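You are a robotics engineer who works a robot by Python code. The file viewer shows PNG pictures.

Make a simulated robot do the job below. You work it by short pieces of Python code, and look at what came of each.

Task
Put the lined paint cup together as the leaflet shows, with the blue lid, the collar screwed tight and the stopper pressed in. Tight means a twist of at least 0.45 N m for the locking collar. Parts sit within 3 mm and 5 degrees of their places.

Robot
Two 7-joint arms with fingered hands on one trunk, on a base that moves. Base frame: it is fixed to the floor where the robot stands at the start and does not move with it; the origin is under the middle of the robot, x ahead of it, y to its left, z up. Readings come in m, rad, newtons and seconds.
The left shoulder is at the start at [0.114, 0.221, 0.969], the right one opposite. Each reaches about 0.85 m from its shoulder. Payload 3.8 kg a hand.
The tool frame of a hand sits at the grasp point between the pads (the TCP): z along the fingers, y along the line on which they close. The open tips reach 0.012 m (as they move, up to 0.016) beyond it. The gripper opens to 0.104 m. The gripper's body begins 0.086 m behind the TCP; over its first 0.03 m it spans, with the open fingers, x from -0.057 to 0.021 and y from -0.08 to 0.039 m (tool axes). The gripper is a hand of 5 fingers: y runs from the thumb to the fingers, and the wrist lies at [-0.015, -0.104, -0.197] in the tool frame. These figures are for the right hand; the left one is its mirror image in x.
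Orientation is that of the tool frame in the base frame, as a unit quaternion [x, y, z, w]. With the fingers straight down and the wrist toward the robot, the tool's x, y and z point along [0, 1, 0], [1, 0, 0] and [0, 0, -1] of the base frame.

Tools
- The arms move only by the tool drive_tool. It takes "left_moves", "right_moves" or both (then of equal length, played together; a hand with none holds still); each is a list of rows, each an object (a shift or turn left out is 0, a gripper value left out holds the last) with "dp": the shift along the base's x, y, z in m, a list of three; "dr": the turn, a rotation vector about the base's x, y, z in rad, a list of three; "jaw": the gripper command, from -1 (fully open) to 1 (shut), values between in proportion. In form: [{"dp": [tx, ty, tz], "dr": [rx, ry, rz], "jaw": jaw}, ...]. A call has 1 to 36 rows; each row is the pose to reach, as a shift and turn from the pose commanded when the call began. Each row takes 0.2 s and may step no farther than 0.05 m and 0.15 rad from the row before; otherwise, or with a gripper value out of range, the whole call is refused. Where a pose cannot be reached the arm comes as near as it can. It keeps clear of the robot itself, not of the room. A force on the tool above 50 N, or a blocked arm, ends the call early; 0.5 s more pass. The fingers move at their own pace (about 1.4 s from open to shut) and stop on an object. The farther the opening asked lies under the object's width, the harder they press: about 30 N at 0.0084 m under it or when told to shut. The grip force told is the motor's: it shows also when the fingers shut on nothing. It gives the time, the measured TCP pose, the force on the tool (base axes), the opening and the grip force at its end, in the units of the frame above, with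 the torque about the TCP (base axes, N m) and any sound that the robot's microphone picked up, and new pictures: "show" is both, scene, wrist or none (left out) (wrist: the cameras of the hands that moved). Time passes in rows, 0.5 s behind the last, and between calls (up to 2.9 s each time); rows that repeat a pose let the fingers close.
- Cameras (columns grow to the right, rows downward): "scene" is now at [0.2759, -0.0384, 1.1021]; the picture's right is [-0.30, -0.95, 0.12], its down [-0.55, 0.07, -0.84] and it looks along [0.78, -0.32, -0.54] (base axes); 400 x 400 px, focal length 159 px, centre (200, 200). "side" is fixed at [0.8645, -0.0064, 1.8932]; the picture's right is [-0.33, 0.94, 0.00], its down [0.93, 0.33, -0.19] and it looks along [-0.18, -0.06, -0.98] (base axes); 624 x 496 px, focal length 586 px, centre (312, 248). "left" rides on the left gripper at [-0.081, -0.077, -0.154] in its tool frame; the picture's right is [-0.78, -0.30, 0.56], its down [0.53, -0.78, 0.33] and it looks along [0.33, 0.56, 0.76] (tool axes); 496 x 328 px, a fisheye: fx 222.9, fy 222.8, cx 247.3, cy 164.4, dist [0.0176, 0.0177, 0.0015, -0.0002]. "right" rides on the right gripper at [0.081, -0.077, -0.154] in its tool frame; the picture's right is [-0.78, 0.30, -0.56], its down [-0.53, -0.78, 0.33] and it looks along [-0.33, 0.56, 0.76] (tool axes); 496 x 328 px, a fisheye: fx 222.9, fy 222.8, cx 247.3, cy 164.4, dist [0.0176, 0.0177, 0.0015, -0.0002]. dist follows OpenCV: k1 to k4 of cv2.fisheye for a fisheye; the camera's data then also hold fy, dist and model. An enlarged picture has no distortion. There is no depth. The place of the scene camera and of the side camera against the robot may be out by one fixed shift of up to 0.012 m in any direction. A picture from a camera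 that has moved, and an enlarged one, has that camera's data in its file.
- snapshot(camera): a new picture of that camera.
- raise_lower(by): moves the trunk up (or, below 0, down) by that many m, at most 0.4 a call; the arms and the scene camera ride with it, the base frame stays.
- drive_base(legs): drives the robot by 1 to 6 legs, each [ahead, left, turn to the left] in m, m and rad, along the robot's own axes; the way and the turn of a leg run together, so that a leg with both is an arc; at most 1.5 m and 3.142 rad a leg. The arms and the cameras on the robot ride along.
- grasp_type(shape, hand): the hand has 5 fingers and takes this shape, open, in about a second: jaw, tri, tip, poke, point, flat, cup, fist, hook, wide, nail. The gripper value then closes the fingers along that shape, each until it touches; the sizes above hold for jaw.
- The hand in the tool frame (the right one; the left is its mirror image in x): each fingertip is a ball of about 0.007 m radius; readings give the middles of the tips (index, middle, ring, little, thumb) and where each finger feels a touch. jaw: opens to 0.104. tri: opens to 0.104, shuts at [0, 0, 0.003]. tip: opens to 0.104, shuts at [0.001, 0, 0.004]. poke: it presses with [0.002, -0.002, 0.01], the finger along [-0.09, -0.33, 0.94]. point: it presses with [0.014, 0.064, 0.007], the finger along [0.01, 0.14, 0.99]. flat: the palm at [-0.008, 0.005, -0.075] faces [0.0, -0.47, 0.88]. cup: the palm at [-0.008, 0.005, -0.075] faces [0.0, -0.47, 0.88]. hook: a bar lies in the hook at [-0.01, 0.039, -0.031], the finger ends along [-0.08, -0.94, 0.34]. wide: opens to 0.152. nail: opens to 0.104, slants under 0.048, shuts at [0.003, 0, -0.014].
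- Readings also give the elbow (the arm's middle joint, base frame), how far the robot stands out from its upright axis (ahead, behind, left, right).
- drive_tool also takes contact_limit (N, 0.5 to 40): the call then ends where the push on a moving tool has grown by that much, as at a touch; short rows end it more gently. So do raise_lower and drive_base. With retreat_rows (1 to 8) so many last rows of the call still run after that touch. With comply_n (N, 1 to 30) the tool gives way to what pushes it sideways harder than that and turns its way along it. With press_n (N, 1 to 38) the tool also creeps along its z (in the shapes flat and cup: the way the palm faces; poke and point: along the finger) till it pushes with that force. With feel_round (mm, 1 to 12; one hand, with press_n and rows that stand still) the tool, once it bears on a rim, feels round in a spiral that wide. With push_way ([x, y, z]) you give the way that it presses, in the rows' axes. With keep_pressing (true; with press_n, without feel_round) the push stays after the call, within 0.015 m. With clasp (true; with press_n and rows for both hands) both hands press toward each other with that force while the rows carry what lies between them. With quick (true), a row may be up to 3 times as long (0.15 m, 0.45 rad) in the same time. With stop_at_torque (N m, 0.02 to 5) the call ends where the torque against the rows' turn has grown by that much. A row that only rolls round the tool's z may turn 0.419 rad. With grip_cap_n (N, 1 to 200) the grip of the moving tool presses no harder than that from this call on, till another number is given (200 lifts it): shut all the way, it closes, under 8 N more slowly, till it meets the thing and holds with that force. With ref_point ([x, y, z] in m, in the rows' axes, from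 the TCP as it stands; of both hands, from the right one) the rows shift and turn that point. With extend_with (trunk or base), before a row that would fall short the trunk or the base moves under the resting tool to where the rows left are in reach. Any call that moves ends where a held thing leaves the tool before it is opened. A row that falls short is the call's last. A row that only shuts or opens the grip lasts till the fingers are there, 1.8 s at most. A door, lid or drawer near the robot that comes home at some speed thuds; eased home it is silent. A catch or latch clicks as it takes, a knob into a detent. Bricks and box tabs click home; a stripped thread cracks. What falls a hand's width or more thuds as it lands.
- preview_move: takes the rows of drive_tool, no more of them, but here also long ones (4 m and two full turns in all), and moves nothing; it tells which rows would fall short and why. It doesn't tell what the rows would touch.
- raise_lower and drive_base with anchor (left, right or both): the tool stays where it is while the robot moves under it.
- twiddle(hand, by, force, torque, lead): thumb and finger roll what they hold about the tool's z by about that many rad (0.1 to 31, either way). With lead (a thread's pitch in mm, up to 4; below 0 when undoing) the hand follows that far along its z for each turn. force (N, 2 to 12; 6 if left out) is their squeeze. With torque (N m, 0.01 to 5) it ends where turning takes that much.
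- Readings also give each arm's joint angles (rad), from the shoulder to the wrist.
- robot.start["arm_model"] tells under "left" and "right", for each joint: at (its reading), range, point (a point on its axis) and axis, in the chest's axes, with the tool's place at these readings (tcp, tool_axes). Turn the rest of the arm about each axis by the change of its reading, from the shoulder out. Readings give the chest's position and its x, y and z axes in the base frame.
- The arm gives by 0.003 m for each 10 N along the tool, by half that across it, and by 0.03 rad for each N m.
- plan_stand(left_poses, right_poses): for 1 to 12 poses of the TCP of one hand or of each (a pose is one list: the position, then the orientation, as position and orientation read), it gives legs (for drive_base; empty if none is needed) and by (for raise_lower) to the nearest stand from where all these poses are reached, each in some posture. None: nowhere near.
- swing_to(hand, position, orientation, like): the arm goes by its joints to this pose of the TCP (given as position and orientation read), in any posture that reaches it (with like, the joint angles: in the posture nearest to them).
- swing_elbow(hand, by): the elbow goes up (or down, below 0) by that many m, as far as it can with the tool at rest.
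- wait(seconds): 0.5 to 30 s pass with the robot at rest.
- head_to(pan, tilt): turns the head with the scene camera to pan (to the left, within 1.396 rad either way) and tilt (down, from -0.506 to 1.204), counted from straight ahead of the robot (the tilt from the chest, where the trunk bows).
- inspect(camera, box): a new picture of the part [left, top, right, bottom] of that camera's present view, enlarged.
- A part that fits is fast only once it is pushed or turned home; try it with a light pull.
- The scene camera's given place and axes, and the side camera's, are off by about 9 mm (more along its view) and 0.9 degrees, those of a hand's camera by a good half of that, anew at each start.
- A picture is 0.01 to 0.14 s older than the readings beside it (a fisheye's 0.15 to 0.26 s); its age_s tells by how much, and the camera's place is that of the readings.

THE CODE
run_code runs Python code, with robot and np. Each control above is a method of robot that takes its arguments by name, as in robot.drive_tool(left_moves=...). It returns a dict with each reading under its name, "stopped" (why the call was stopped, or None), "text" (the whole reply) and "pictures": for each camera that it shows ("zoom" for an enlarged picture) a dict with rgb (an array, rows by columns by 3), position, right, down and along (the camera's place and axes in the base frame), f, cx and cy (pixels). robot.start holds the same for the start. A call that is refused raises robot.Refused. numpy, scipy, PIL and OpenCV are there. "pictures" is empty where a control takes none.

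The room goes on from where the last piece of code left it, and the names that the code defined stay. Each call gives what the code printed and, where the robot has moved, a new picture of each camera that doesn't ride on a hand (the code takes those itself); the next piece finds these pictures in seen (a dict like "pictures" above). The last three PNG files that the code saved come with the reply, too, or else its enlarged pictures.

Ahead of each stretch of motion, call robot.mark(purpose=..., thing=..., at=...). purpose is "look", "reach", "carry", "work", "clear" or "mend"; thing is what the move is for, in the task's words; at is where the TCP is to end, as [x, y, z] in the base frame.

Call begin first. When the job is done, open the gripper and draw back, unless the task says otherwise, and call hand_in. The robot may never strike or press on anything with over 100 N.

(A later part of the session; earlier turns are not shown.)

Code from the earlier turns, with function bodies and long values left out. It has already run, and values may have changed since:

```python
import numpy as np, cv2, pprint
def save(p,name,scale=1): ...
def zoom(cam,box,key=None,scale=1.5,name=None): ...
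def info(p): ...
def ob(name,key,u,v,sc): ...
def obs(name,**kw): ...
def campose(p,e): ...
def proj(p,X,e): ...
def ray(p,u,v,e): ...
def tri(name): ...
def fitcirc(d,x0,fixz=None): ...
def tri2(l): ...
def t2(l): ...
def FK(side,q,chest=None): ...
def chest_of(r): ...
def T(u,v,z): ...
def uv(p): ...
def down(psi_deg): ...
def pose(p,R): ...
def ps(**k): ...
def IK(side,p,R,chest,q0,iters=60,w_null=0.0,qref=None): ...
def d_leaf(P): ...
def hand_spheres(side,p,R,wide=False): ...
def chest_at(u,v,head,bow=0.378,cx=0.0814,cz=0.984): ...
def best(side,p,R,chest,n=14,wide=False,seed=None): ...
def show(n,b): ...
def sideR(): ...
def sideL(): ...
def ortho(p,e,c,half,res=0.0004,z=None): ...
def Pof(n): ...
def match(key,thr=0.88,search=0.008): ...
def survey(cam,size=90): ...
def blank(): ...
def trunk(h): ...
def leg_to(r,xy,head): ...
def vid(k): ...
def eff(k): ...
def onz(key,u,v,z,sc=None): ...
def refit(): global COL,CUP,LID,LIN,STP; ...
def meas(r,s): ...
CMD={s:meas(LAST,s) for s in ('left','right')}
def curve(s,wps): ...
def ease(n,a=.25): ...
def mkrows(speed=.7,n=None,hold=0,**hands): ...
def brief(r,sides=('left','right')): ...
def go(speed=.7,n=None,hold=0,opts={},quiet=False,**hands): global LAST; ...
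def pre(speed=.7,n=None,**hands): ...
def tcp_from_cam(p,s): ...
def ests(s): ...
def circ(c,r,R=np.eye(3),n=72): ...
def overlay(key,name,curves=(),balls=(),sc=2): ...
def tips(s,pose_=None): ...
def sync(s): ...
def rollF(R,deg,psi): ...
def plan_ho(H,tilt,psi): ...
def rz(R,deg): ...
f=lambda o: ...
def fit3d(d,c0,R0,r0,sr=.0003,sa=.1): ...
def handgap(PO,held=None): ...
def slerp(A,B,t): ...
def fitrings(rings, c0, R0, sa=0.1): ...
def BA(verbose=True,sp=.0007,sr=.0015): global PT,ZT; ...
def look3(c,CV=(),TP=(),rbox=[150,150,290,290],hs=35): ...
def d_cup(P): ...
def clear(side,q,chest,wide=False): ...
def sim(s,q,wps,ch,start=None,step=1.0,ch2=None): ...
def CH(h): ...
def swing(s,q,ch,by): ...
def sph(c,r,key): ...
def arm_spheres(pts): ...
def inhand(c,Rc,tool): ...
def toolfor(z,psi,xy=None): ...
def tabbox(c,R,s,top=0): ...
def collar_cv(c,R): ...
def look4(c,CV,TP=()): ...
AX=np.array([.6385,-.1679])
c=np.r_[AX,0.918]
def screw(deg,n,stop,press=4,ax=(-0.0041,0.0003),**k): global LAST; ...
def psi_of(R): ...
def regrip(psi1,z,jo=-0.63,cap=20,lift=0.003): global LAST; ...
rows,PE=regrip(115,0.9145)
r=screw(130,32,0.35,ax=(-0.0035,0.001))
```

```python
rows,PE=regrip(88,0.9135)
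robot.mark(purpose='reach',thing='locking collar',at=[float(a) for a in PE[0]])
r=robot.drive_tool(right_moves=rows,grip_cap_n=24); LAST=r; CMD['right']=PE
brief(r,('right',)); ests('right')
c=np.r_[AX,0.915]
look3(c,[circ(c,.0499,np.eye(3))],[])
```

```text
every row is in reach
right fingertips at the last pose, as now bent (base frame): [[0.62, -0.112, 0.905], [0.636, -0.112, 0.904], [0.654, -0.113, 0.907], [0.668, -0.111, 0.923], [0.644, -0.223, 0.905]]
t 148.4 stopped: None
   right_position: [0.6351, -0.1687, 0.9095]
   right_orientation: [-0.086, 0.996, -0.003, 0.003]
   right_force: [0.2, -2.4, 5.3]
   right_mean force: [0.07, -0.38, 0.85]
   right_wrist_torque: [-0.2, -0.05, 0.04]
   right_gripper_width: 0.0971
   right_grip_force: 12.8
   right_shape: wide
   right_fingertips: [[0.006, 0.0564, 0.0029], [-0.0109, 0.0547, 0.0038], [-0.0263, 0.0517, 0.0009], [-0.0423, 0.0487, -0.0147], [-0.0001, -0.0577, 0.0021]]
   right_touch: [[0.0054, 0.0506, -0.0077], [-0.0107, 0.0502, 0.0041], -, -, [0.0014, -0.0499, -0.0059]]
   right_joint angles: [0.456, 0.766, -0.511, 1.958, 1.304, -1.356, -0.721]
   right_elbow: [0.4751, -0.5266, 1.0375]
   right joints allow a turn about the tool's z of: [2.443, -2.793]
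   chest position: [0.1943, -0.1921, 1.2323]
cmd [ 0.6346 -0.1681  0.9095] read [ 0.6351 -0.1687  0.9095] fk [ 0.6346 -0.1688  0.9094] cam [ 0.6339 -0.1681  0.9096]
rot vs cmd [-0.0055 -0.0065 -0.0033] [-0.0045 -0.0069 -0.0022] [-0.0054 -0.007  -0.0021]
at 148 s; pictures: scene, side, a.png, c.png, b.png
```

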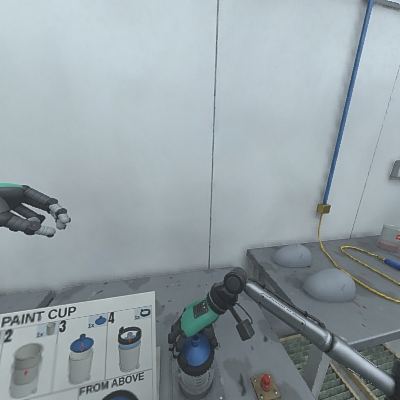

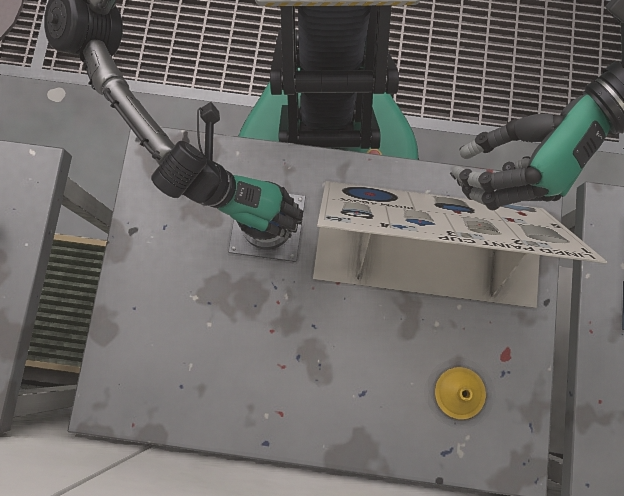

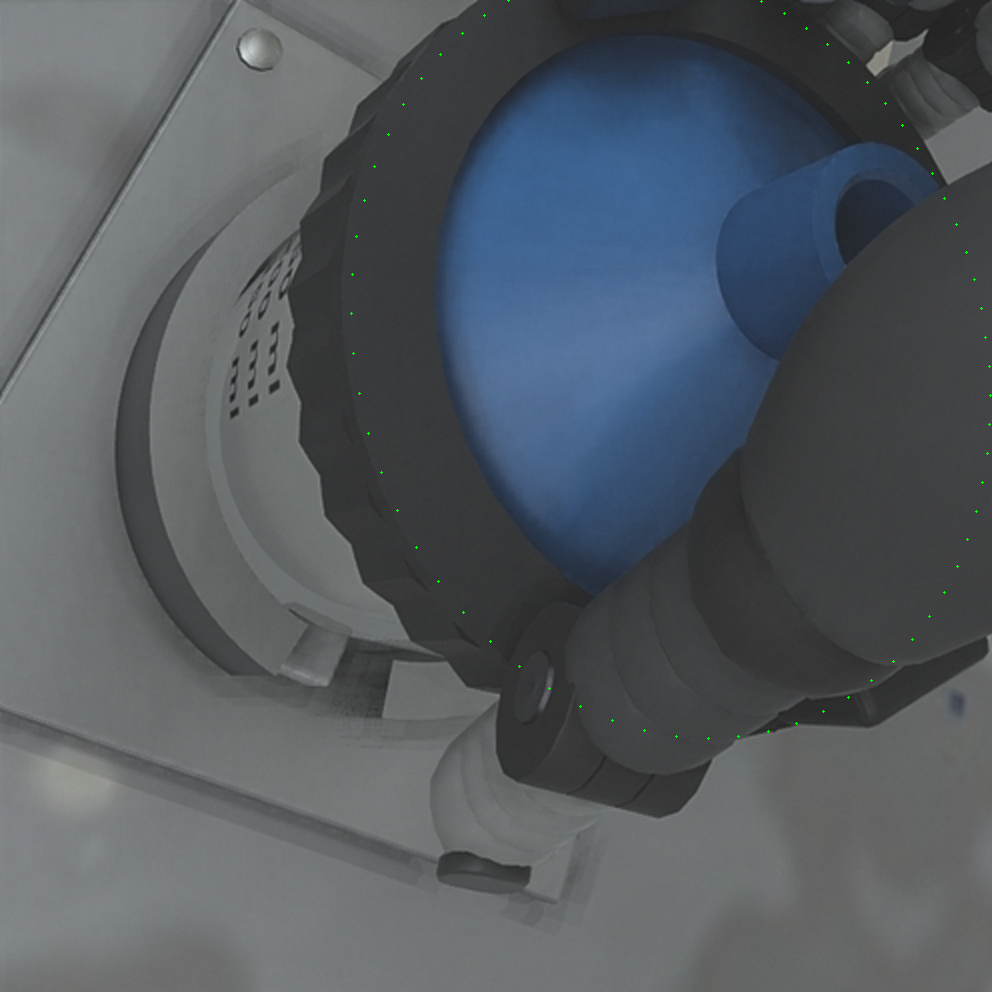

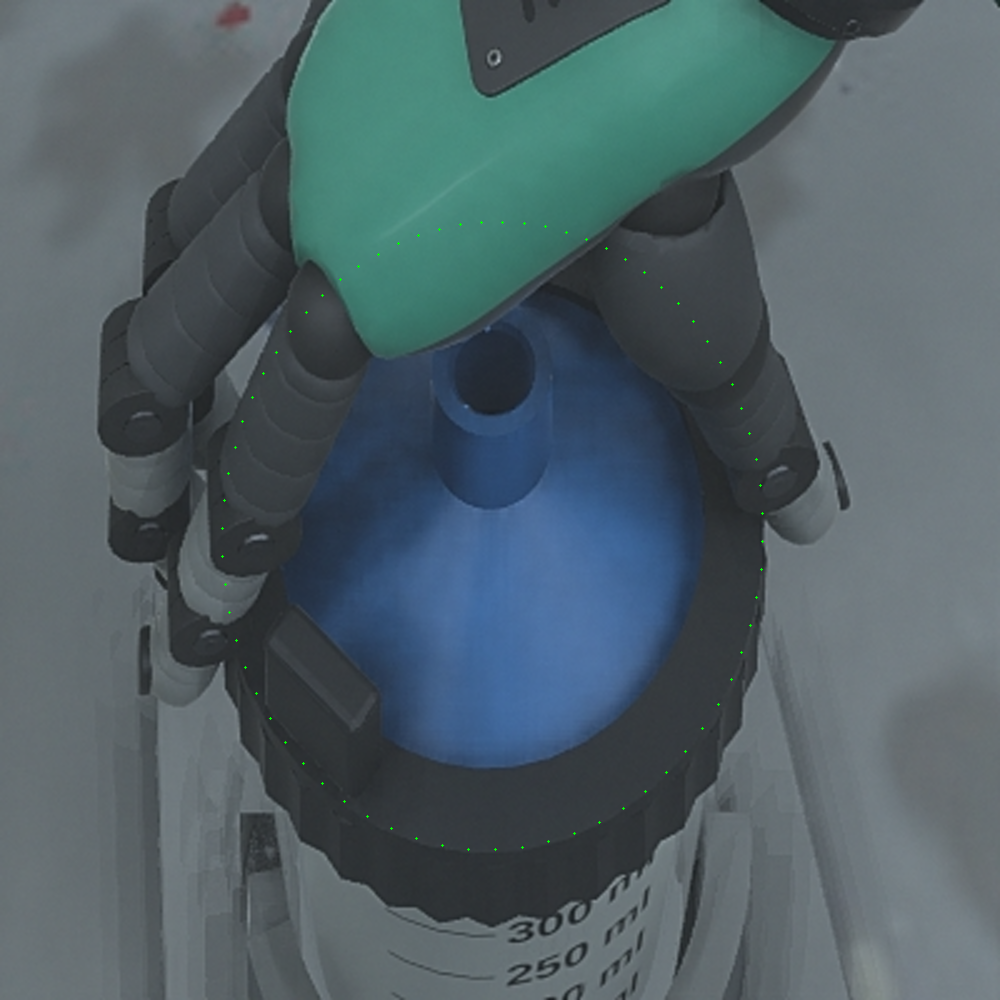

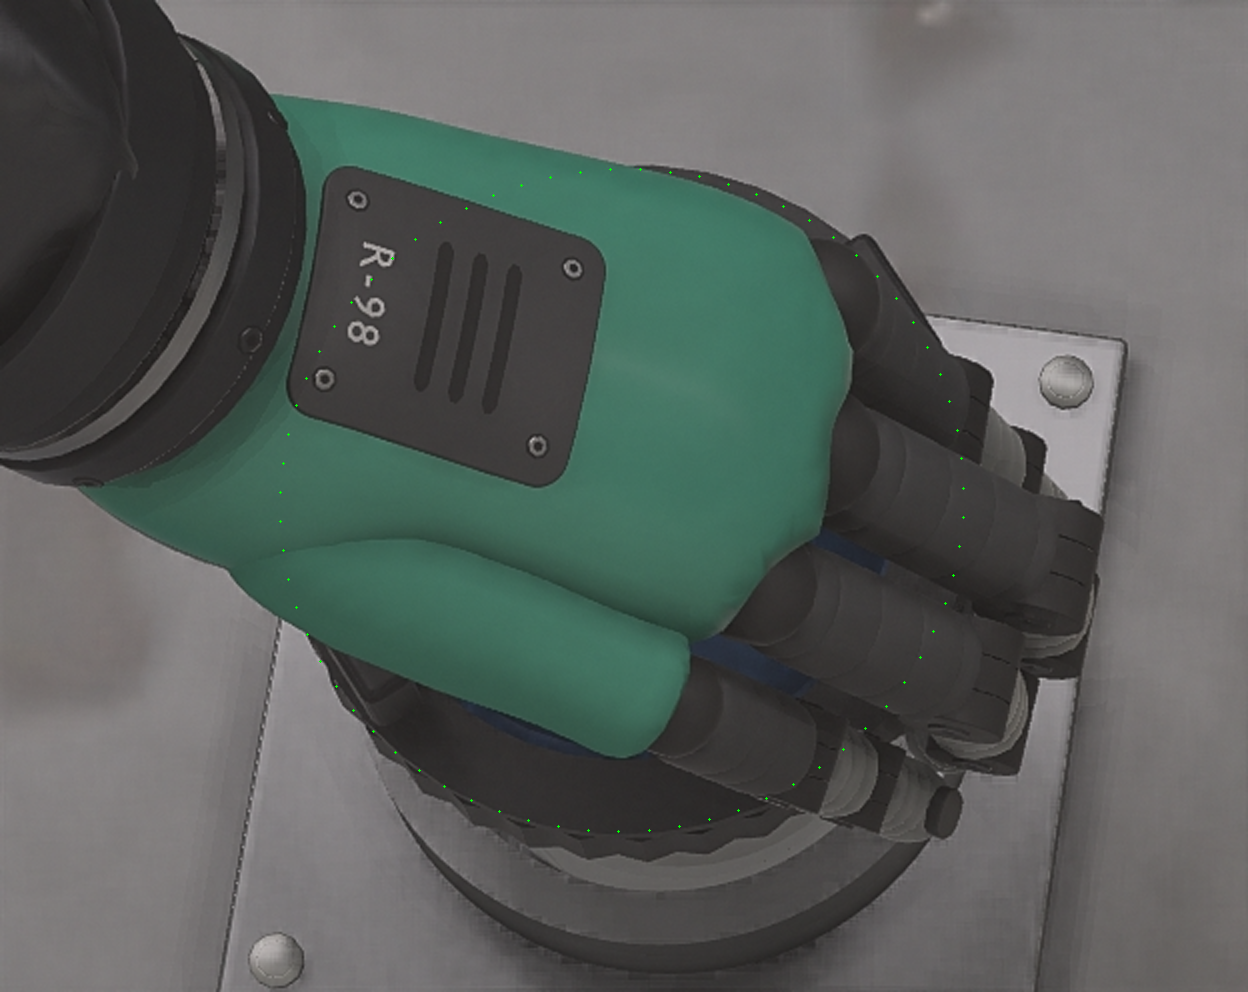

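```python
sync('right')
robot.mark(purpose='work',thing='locking collar',at=[float(a) for a in toolfor(0.913,20)[0]])
r=screw(100,34,0.45,press=5,ax=(-0.004,0.0))
look3(c,[circ(c,.0499,np.eye(3))],[])
```

```text
t 155.4 stopped: None
   right_position: [0.6372, -0.1637, 0.9076]
   right_orientation: [0.705, 0.709, -0.004, -0.002]
   right_force: [-2.6, -3.1, 4.4]
   right_wrist_torque: [0.0, 0.21, 0.08]
   right_gripper_width: 0.0953
   right_grip_force: 23.7
   right_shape: wide
   right_fingertips: [[0.0059, 0.0555, 0.0034], [-0.0111, 0.0536, 0.0036], [-0.0263, 0.0517, 0.0009], [-0.0428, 0.0519, -0.0161], [0.0005, -0.0567, 0.0021]]
   right_touch: [[0.005, 0.0501, -0.0059], [-0.0107, 0.0499, 0.0047], -, -, [0.0001, -0.0501, -0.0065]]
   right_joint angles: [0.257, 0.398, -0.599, 2.22, -0.093, -1.791, 0.969]
   right_elbow: [0.4152, -0.4514, 0.9613]
   right joints allow a turn about the tool's z of: [0.698, -4.538]
   chest position: [0.1939, -0.1923, 1.2322]
psi -11.764057249833458 [ 0.6382 -0.1629  0.9088]
at 155 s; pictures: scene, side, a.png, c.png, b.png
```

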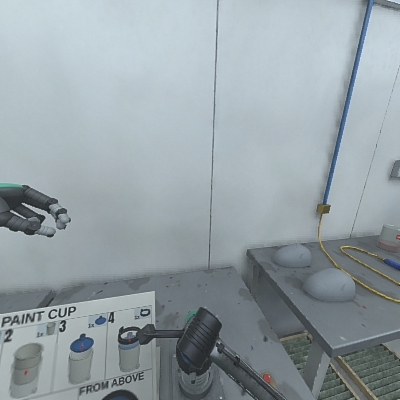

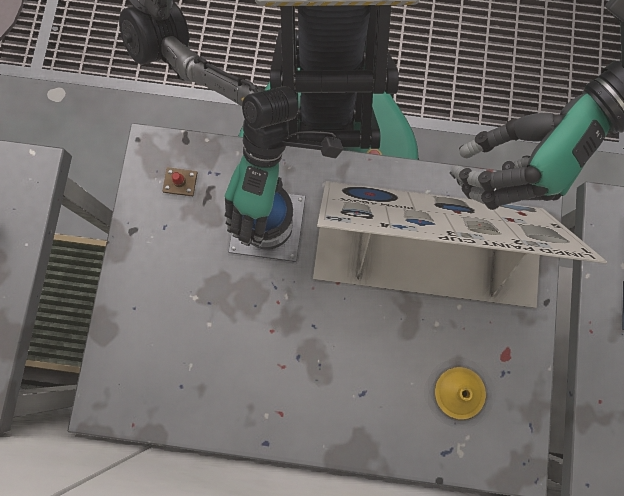

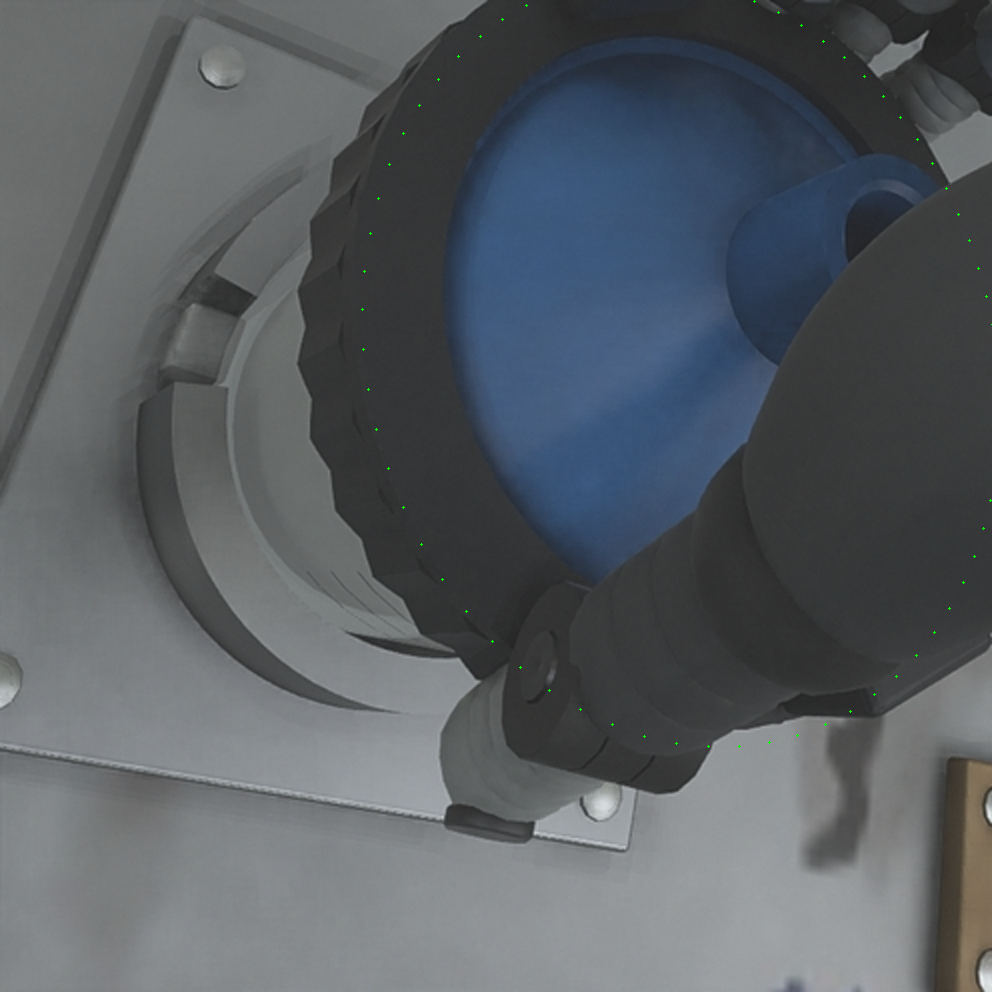

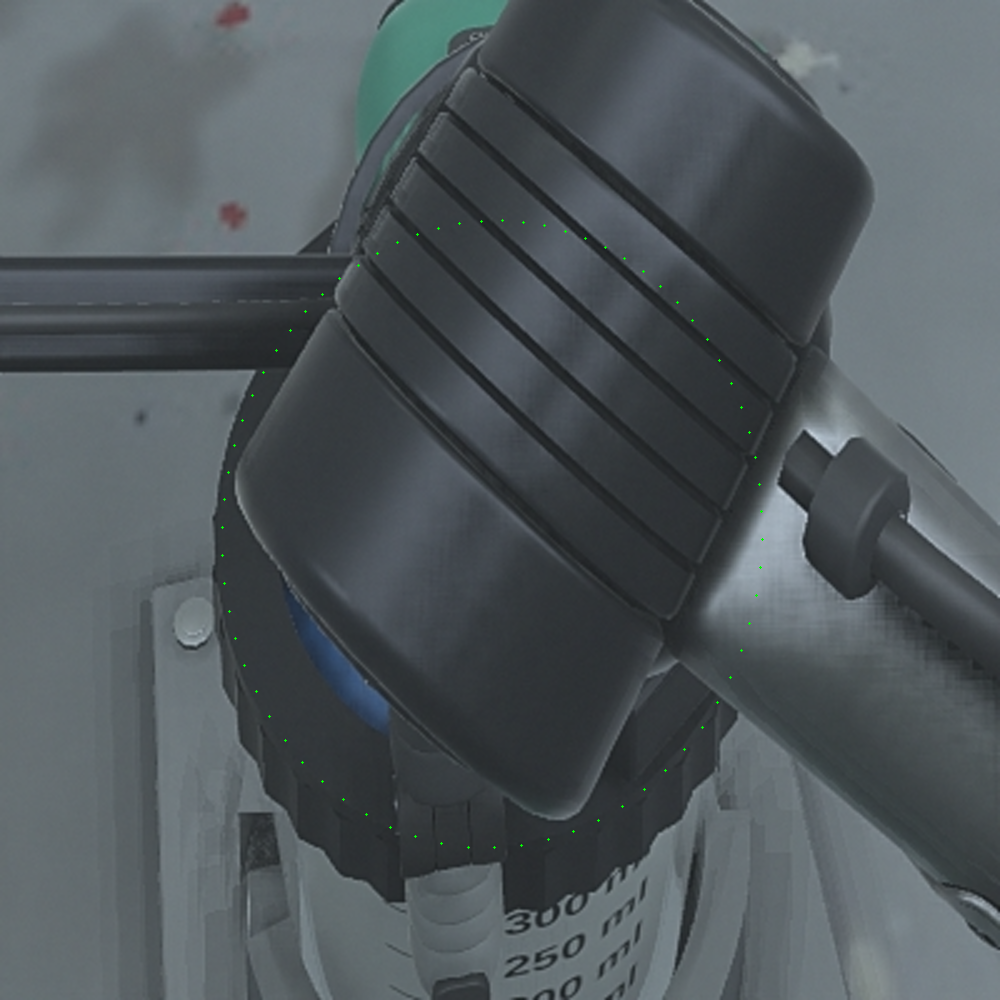

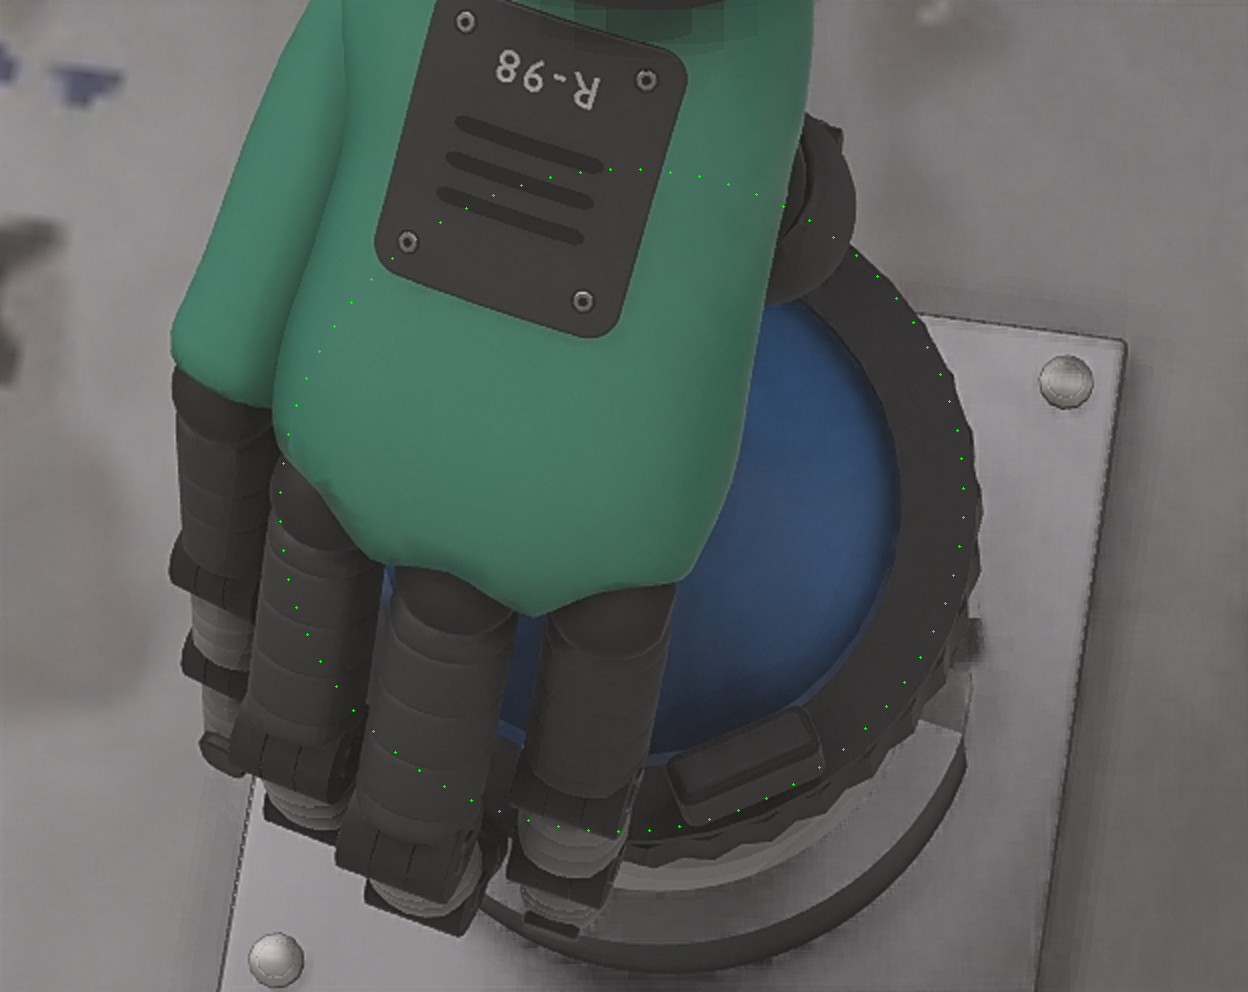

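```python
AXS=AX+np.array([0.0,0.0003])
rows,PE=regrip(115,0.9130)
robot.mark(purpose='reach',thing='locking collar',at=[float(a) for a in PE[0]])
r=robot.drive_tool(right_moves=rows,grip_cap_n=24); LAST=r; CMD['right']=PE
brief(r,('right',)); ests('right')
c=np.r_[AX,0.9145]
look3(c,[circ(c,.0499,np.eye(3))],[])
```

```text
every row is in reach
right fingertips at the last pose, as now bent (base frame): [[0.598, -0.13, 0.903], [0.613, -0.12, 0.903], [0.627, -0.112, 0.907], [0.64, -0.104, 0.923], [0.67, -0.216, 0.904]]
t 163.9 stopped: None
   right_position: [0.635, -0.1695, 0.9091]
   right_orientation: [-0.311, 0.95, 0.006, -0.002]
   right_force: [0.3, -0.1, 3.1]
   right_mean force: [-0.31, 0.07, 0.55]
   right_wrist_torque: [0.0, 0.02, -0.01]
   right_gripper_width: 0.1009
   right_grip_force: 5.5
   right_shape: wide
   right_fingertips: [[0.0064, 0.0569, 0.003], [-0.0111, 0.0536, 0.0036], [-0.0272, 0.0508, 0.0005], [-0.0417, 0.0496, -0.0149], [0.0004, -0.0603, 0.0007]]
   right_touch: [[0.0052, 0.0485, -0.0071], [-0.0106, 0.047, 0.004], -, -, [0.0006, -0.0519, -0.0083]]
   right_joint angles: [0.621, 0.695, -0.611, 1.752, 1.499, -1.573, -1.171]
   right_elbow: [0.5061, -0.4987, 1.0443]
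   right joints allow a turn about the tool's z of: [2.967, -2.269]
   chest position: [0.1943, -0.1917, 1.2323]
cmd [ 0.6353 -0.17    0.909 ] read [ 0.635  -0.1695  0.9091] fk [ 0.6344 -0.1705  0.9072] cam [ 0.635  -0.1687  0.9081]
rot vs cmd [ 0.0101  0.0076 -0.0141] [ 0.0079  0.0078 -0.013 ] [ 0.0107  0.0068 -0.0118]
at 164 s; pictures: scene, side, a.png, c.png, b.png
```

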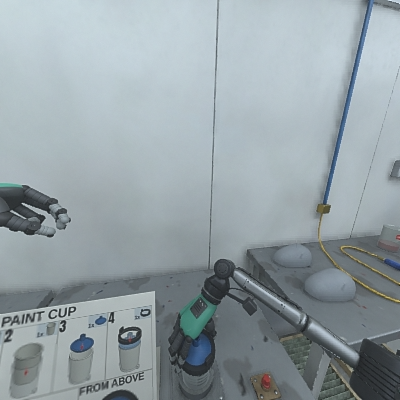

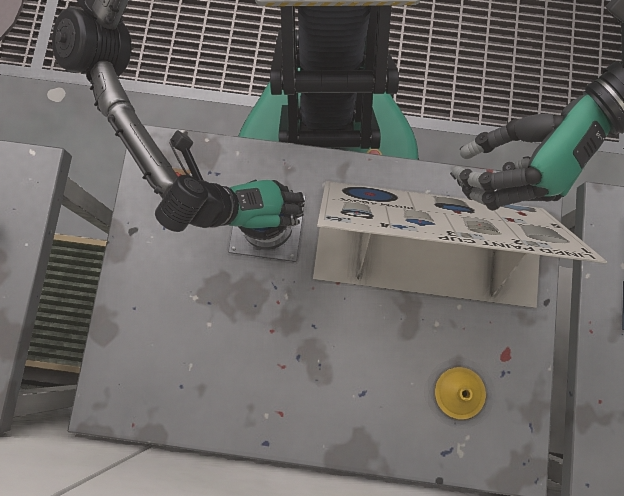

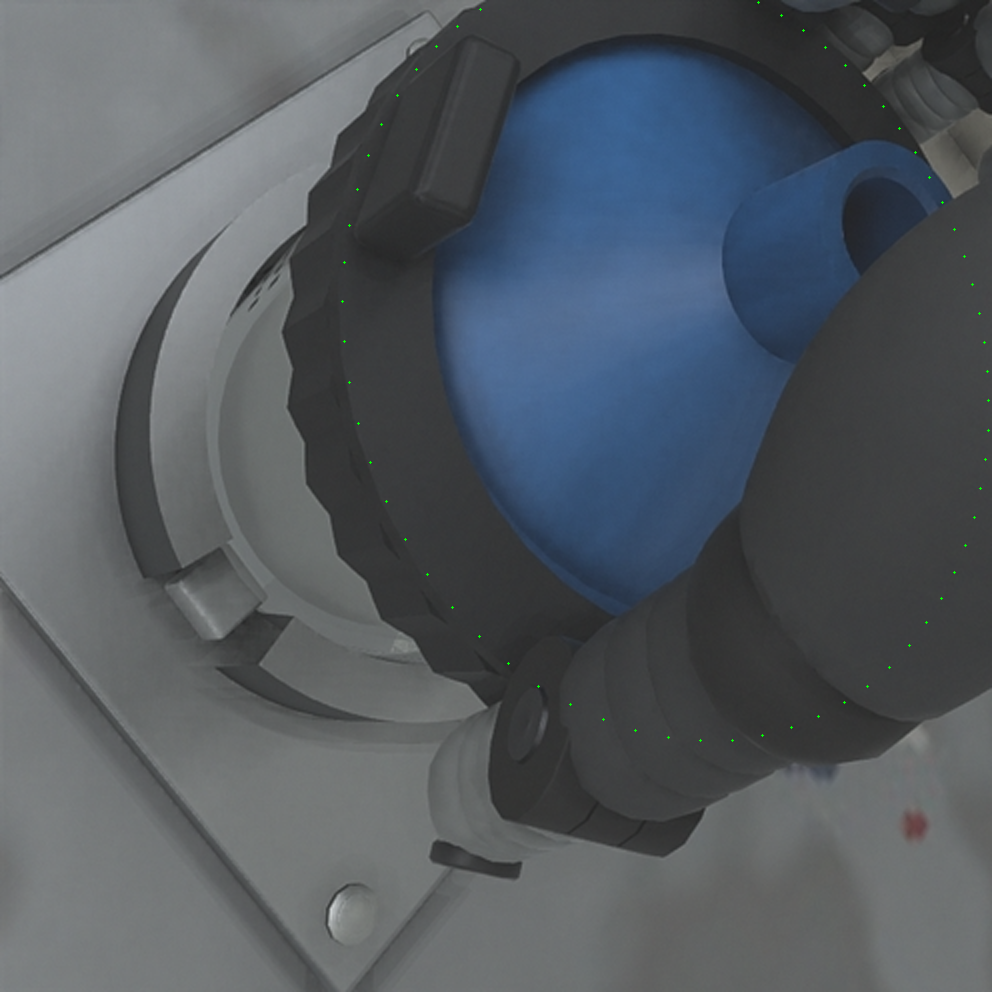

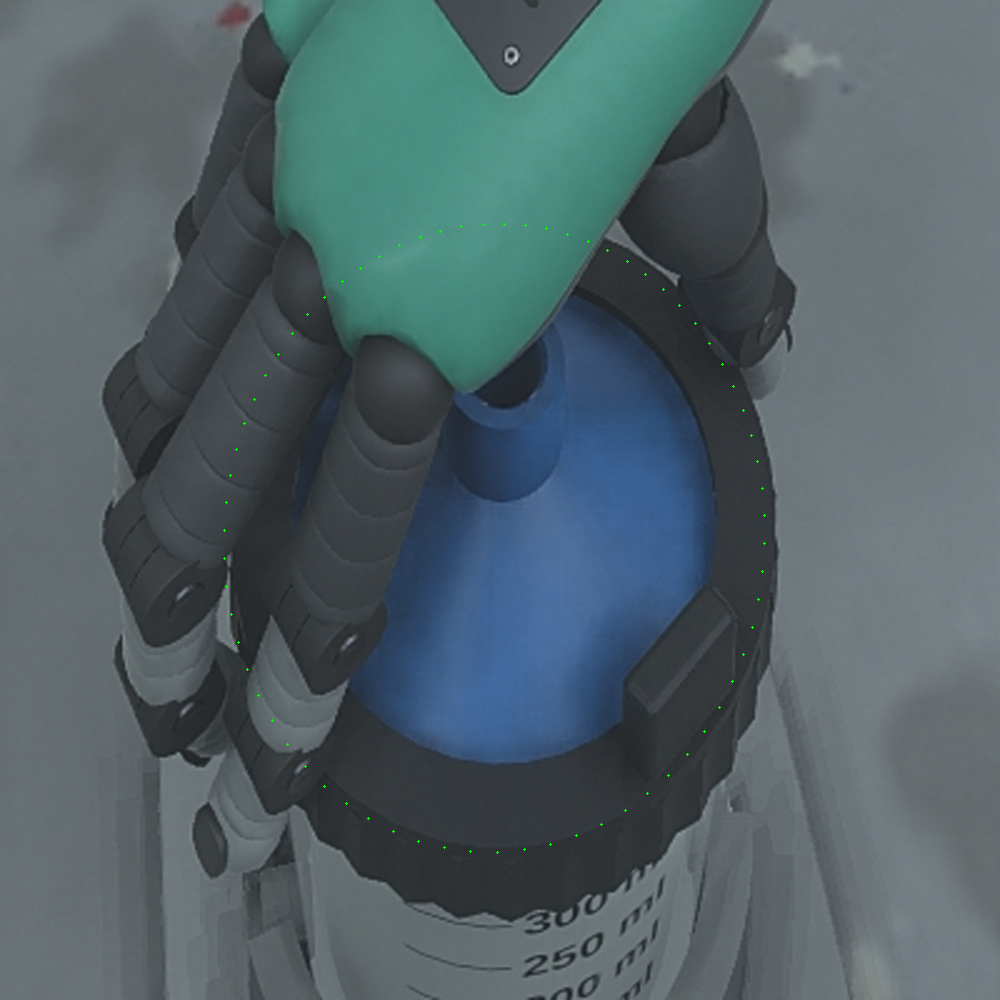

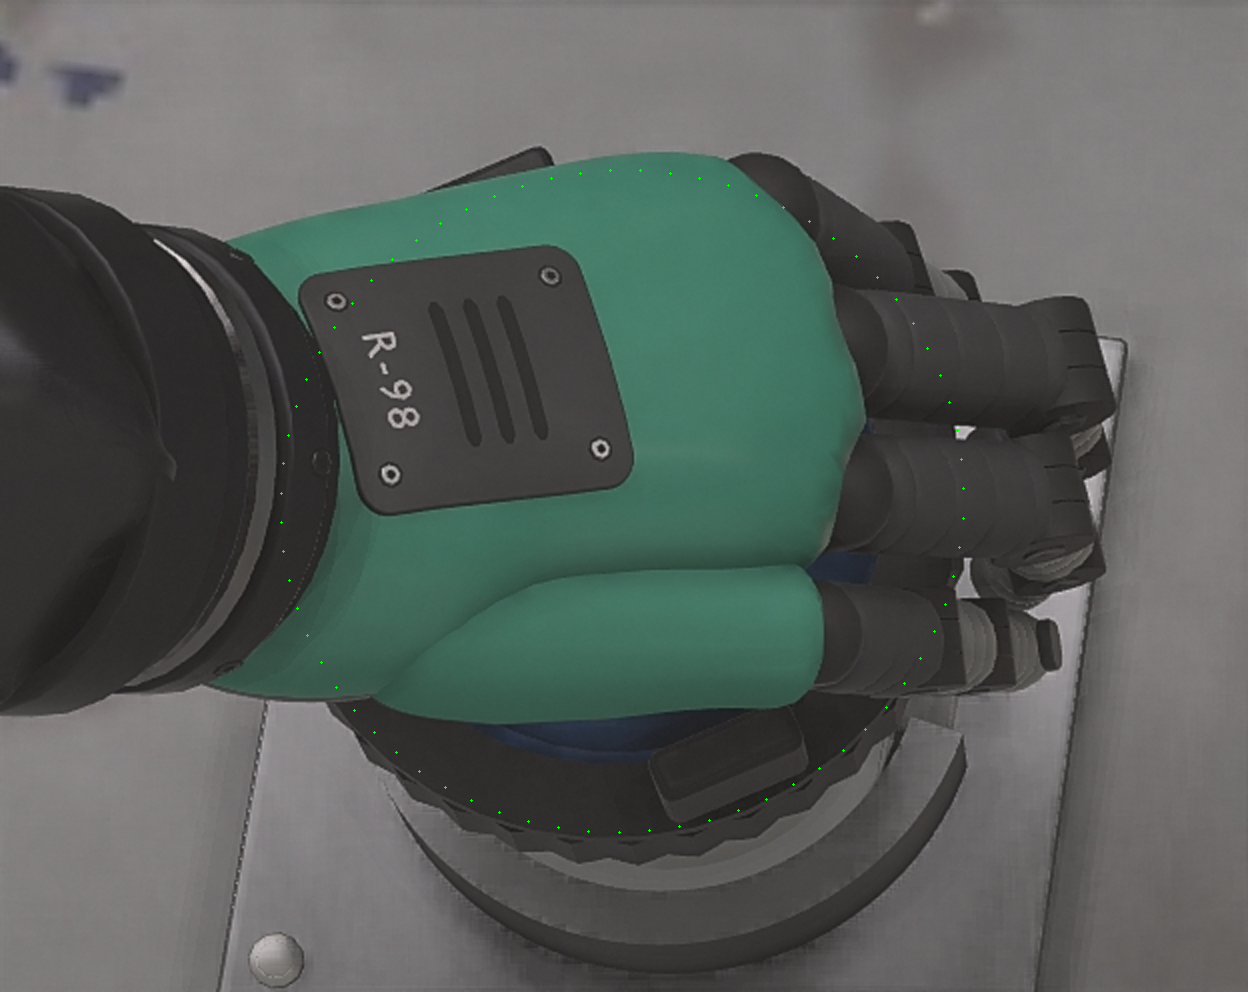

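```python
sync('right'); print(CMD['right'][1].T@(np.r_[AX,0.9145]-CMD['right'][0]))
robot.mark(purpose='work',thing='locking collar',at=[float(a) for a in toolfor(0.912,20)[0]])
r=screw(128,36,0.45,press=5,ax=(-0.004,-0.0008))
look3(c,[circ(c,.0499,np.eye(3))],[])
```

```text
[-0.0039 -0.0009 -0.0064]
t 169.2 stopped: stopped in row 23 (right hand): the torque grew by the amount asked; the commanded pose is now the measured one
   right_position: [0.6372, -0.1659, 0.9087]
   right_orientation: [0.371, 0.929, 0.001, -0.001]
   right_force: [-2.6, -3.7, 1.5]
   right_wrist_torque: [-0.06, 0.09, 0.49]
   right_gripper_width: 0.101
   right_grip_force: 23.2
   right_shape: wide
   right_fingertips: [[0.0054, 0.0554, 0.0037], [-0.0111, 0.0536, 0.0036], [-0.0271, 0.0493, 0.0008], [-0.0421, 0.0486, -0.0157], [0.0011, -0.057, 0.0018]]
   right_touch: [[0.0049, 0.0495, -0.0059], [-0.0116, 0.0485, 0.0041], [-0.0264, 0.0442, -0.0002], -, [0.0019, -0.0509, -0.0053]]
   right_joint angles: [0.239, 0.724, -0.48, 2.248, 0.559, -1.318, 0.353]
   right_elbow: [0.4336, -0.539, 1.0115]
   right joints allow a turn about the tool's z of: [1.571, -3.665]
   chest position: [0.1945, -0.1925, 1.2322]
   stopped in row 23 (right hand): the torque grew by the amount asked; the commanded pose is now the measured one
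psi 34.381487635567524 [ 0.6369 -0.1657  0.9076]
at 169 s; pictures: scene, side, a.png, c.png, b.png
```

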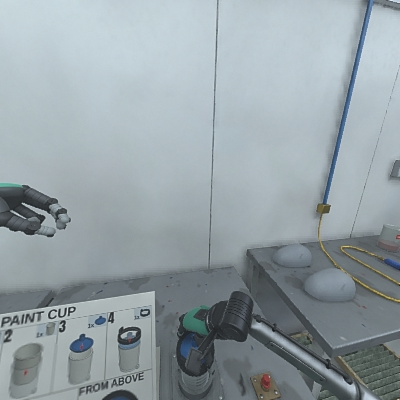

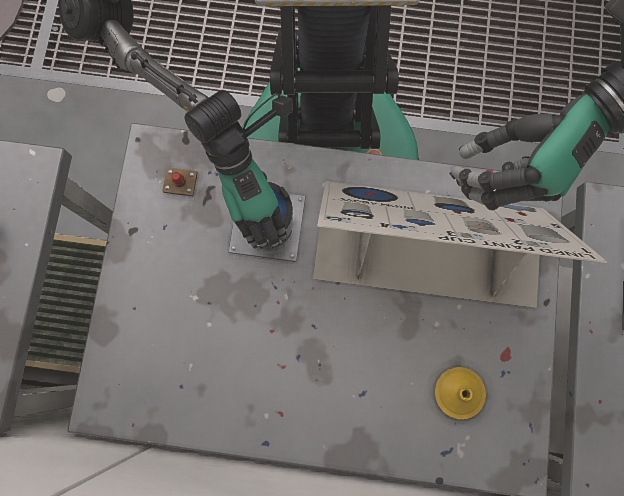

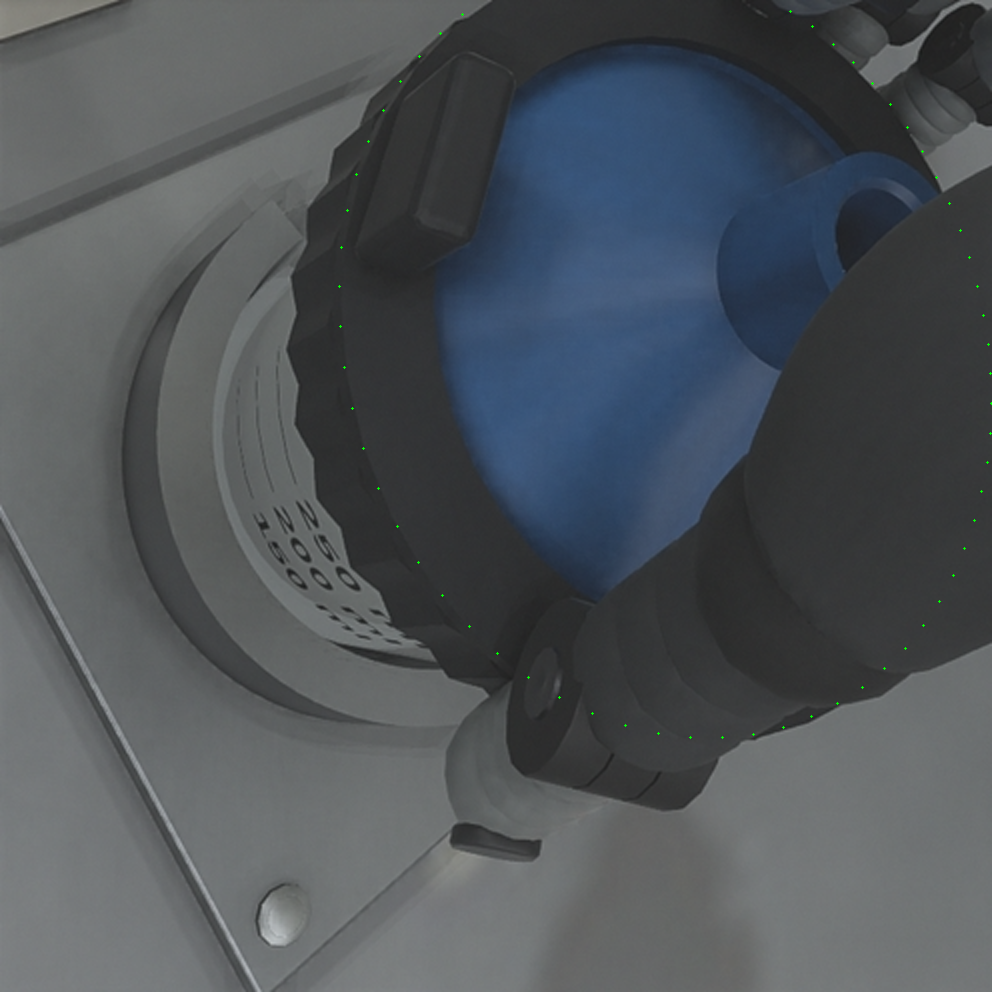

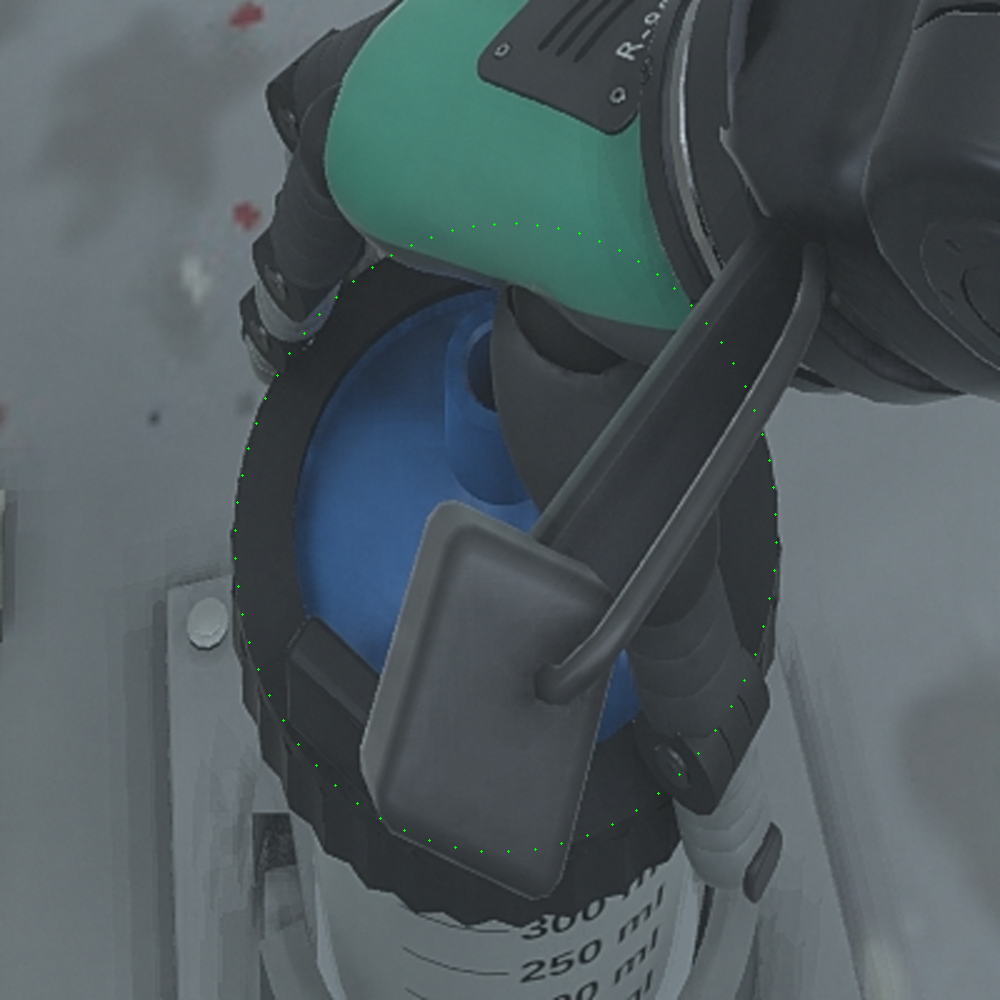

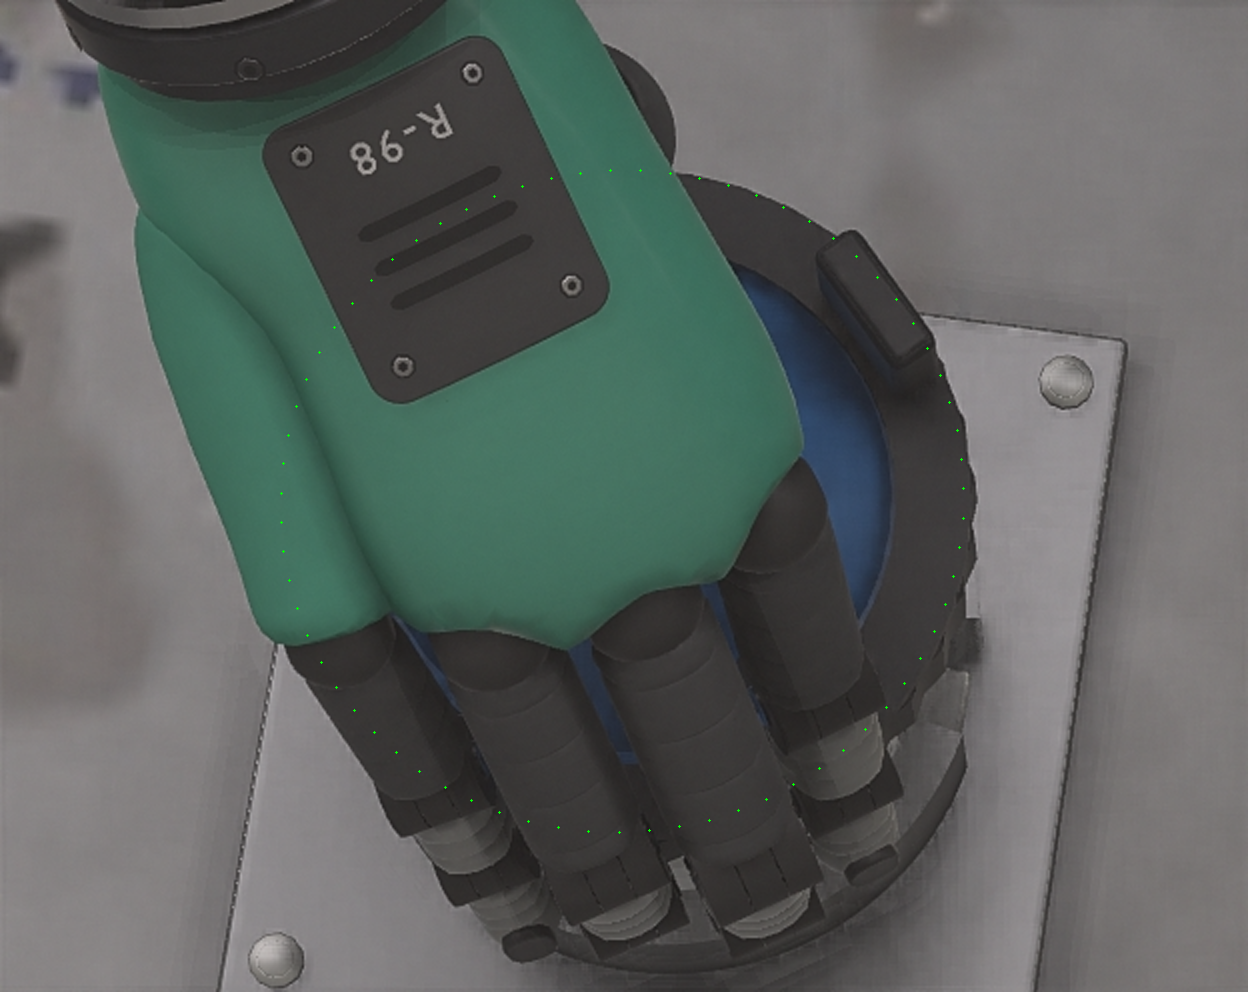

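```python
r=screw(14,12,0.2,press=5,ax=(-0.004,-0.0008))
look3(c,[circ(c,.0499,np.eye(3))],[])
```

```text
t 170.9 stopped: stopped in row 5 (right hand): the torque grew by the amount asked; the commanded pose is now the measured one
   right_position: [0.6367, -0.1657, 0.9088]
   right_orientation: [0.394, 0.919, 0.0, -0.003]
   right_force: [-1.9, -2.3, 1.8]
   right_wrist_torque: [-0.06, 0.09, 0.67]
   right_gripper_width: 0.1001
   right_grip_force: 24.1
   right_shape: wide
   right_fingertips: [[0.0054, 0.0554, 0.0037], [-0.0111, 0.0536, 0.0036], [-0.028, 0.0495, -0.0004], [-0.0421, 0.0486, -0.0157], [0.0011, -0.057, 0.0018]]
   right_touch: [[0.0049, 0.0488, -0.0055], [-0.0102, 0.0496, 0.0042], [-0.0261, 0.0437, 0.0001], -, [0.0013, -0.05, -0.0064]]
   right_joint angles: [0.234, 0.709, -0.482, 2.255, 0.52, -1.342, 0.4]
   right_elbow: [0.4318, -0.5323, 1.0055]
   right joints allow a turn about the tool's z of: [1.571, -3.665]
   chest position: [0.1945, -0.1923, 1.2322]
   stopped in row 5 (right hand): the torque grew by the amount asked; the commanded pose is now the measured one
psi 31.599546358339264 [ 0.6358 -0.165   0.9088]
at 171 s; pictures: scene, side, a.png, c.png, b.png
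```

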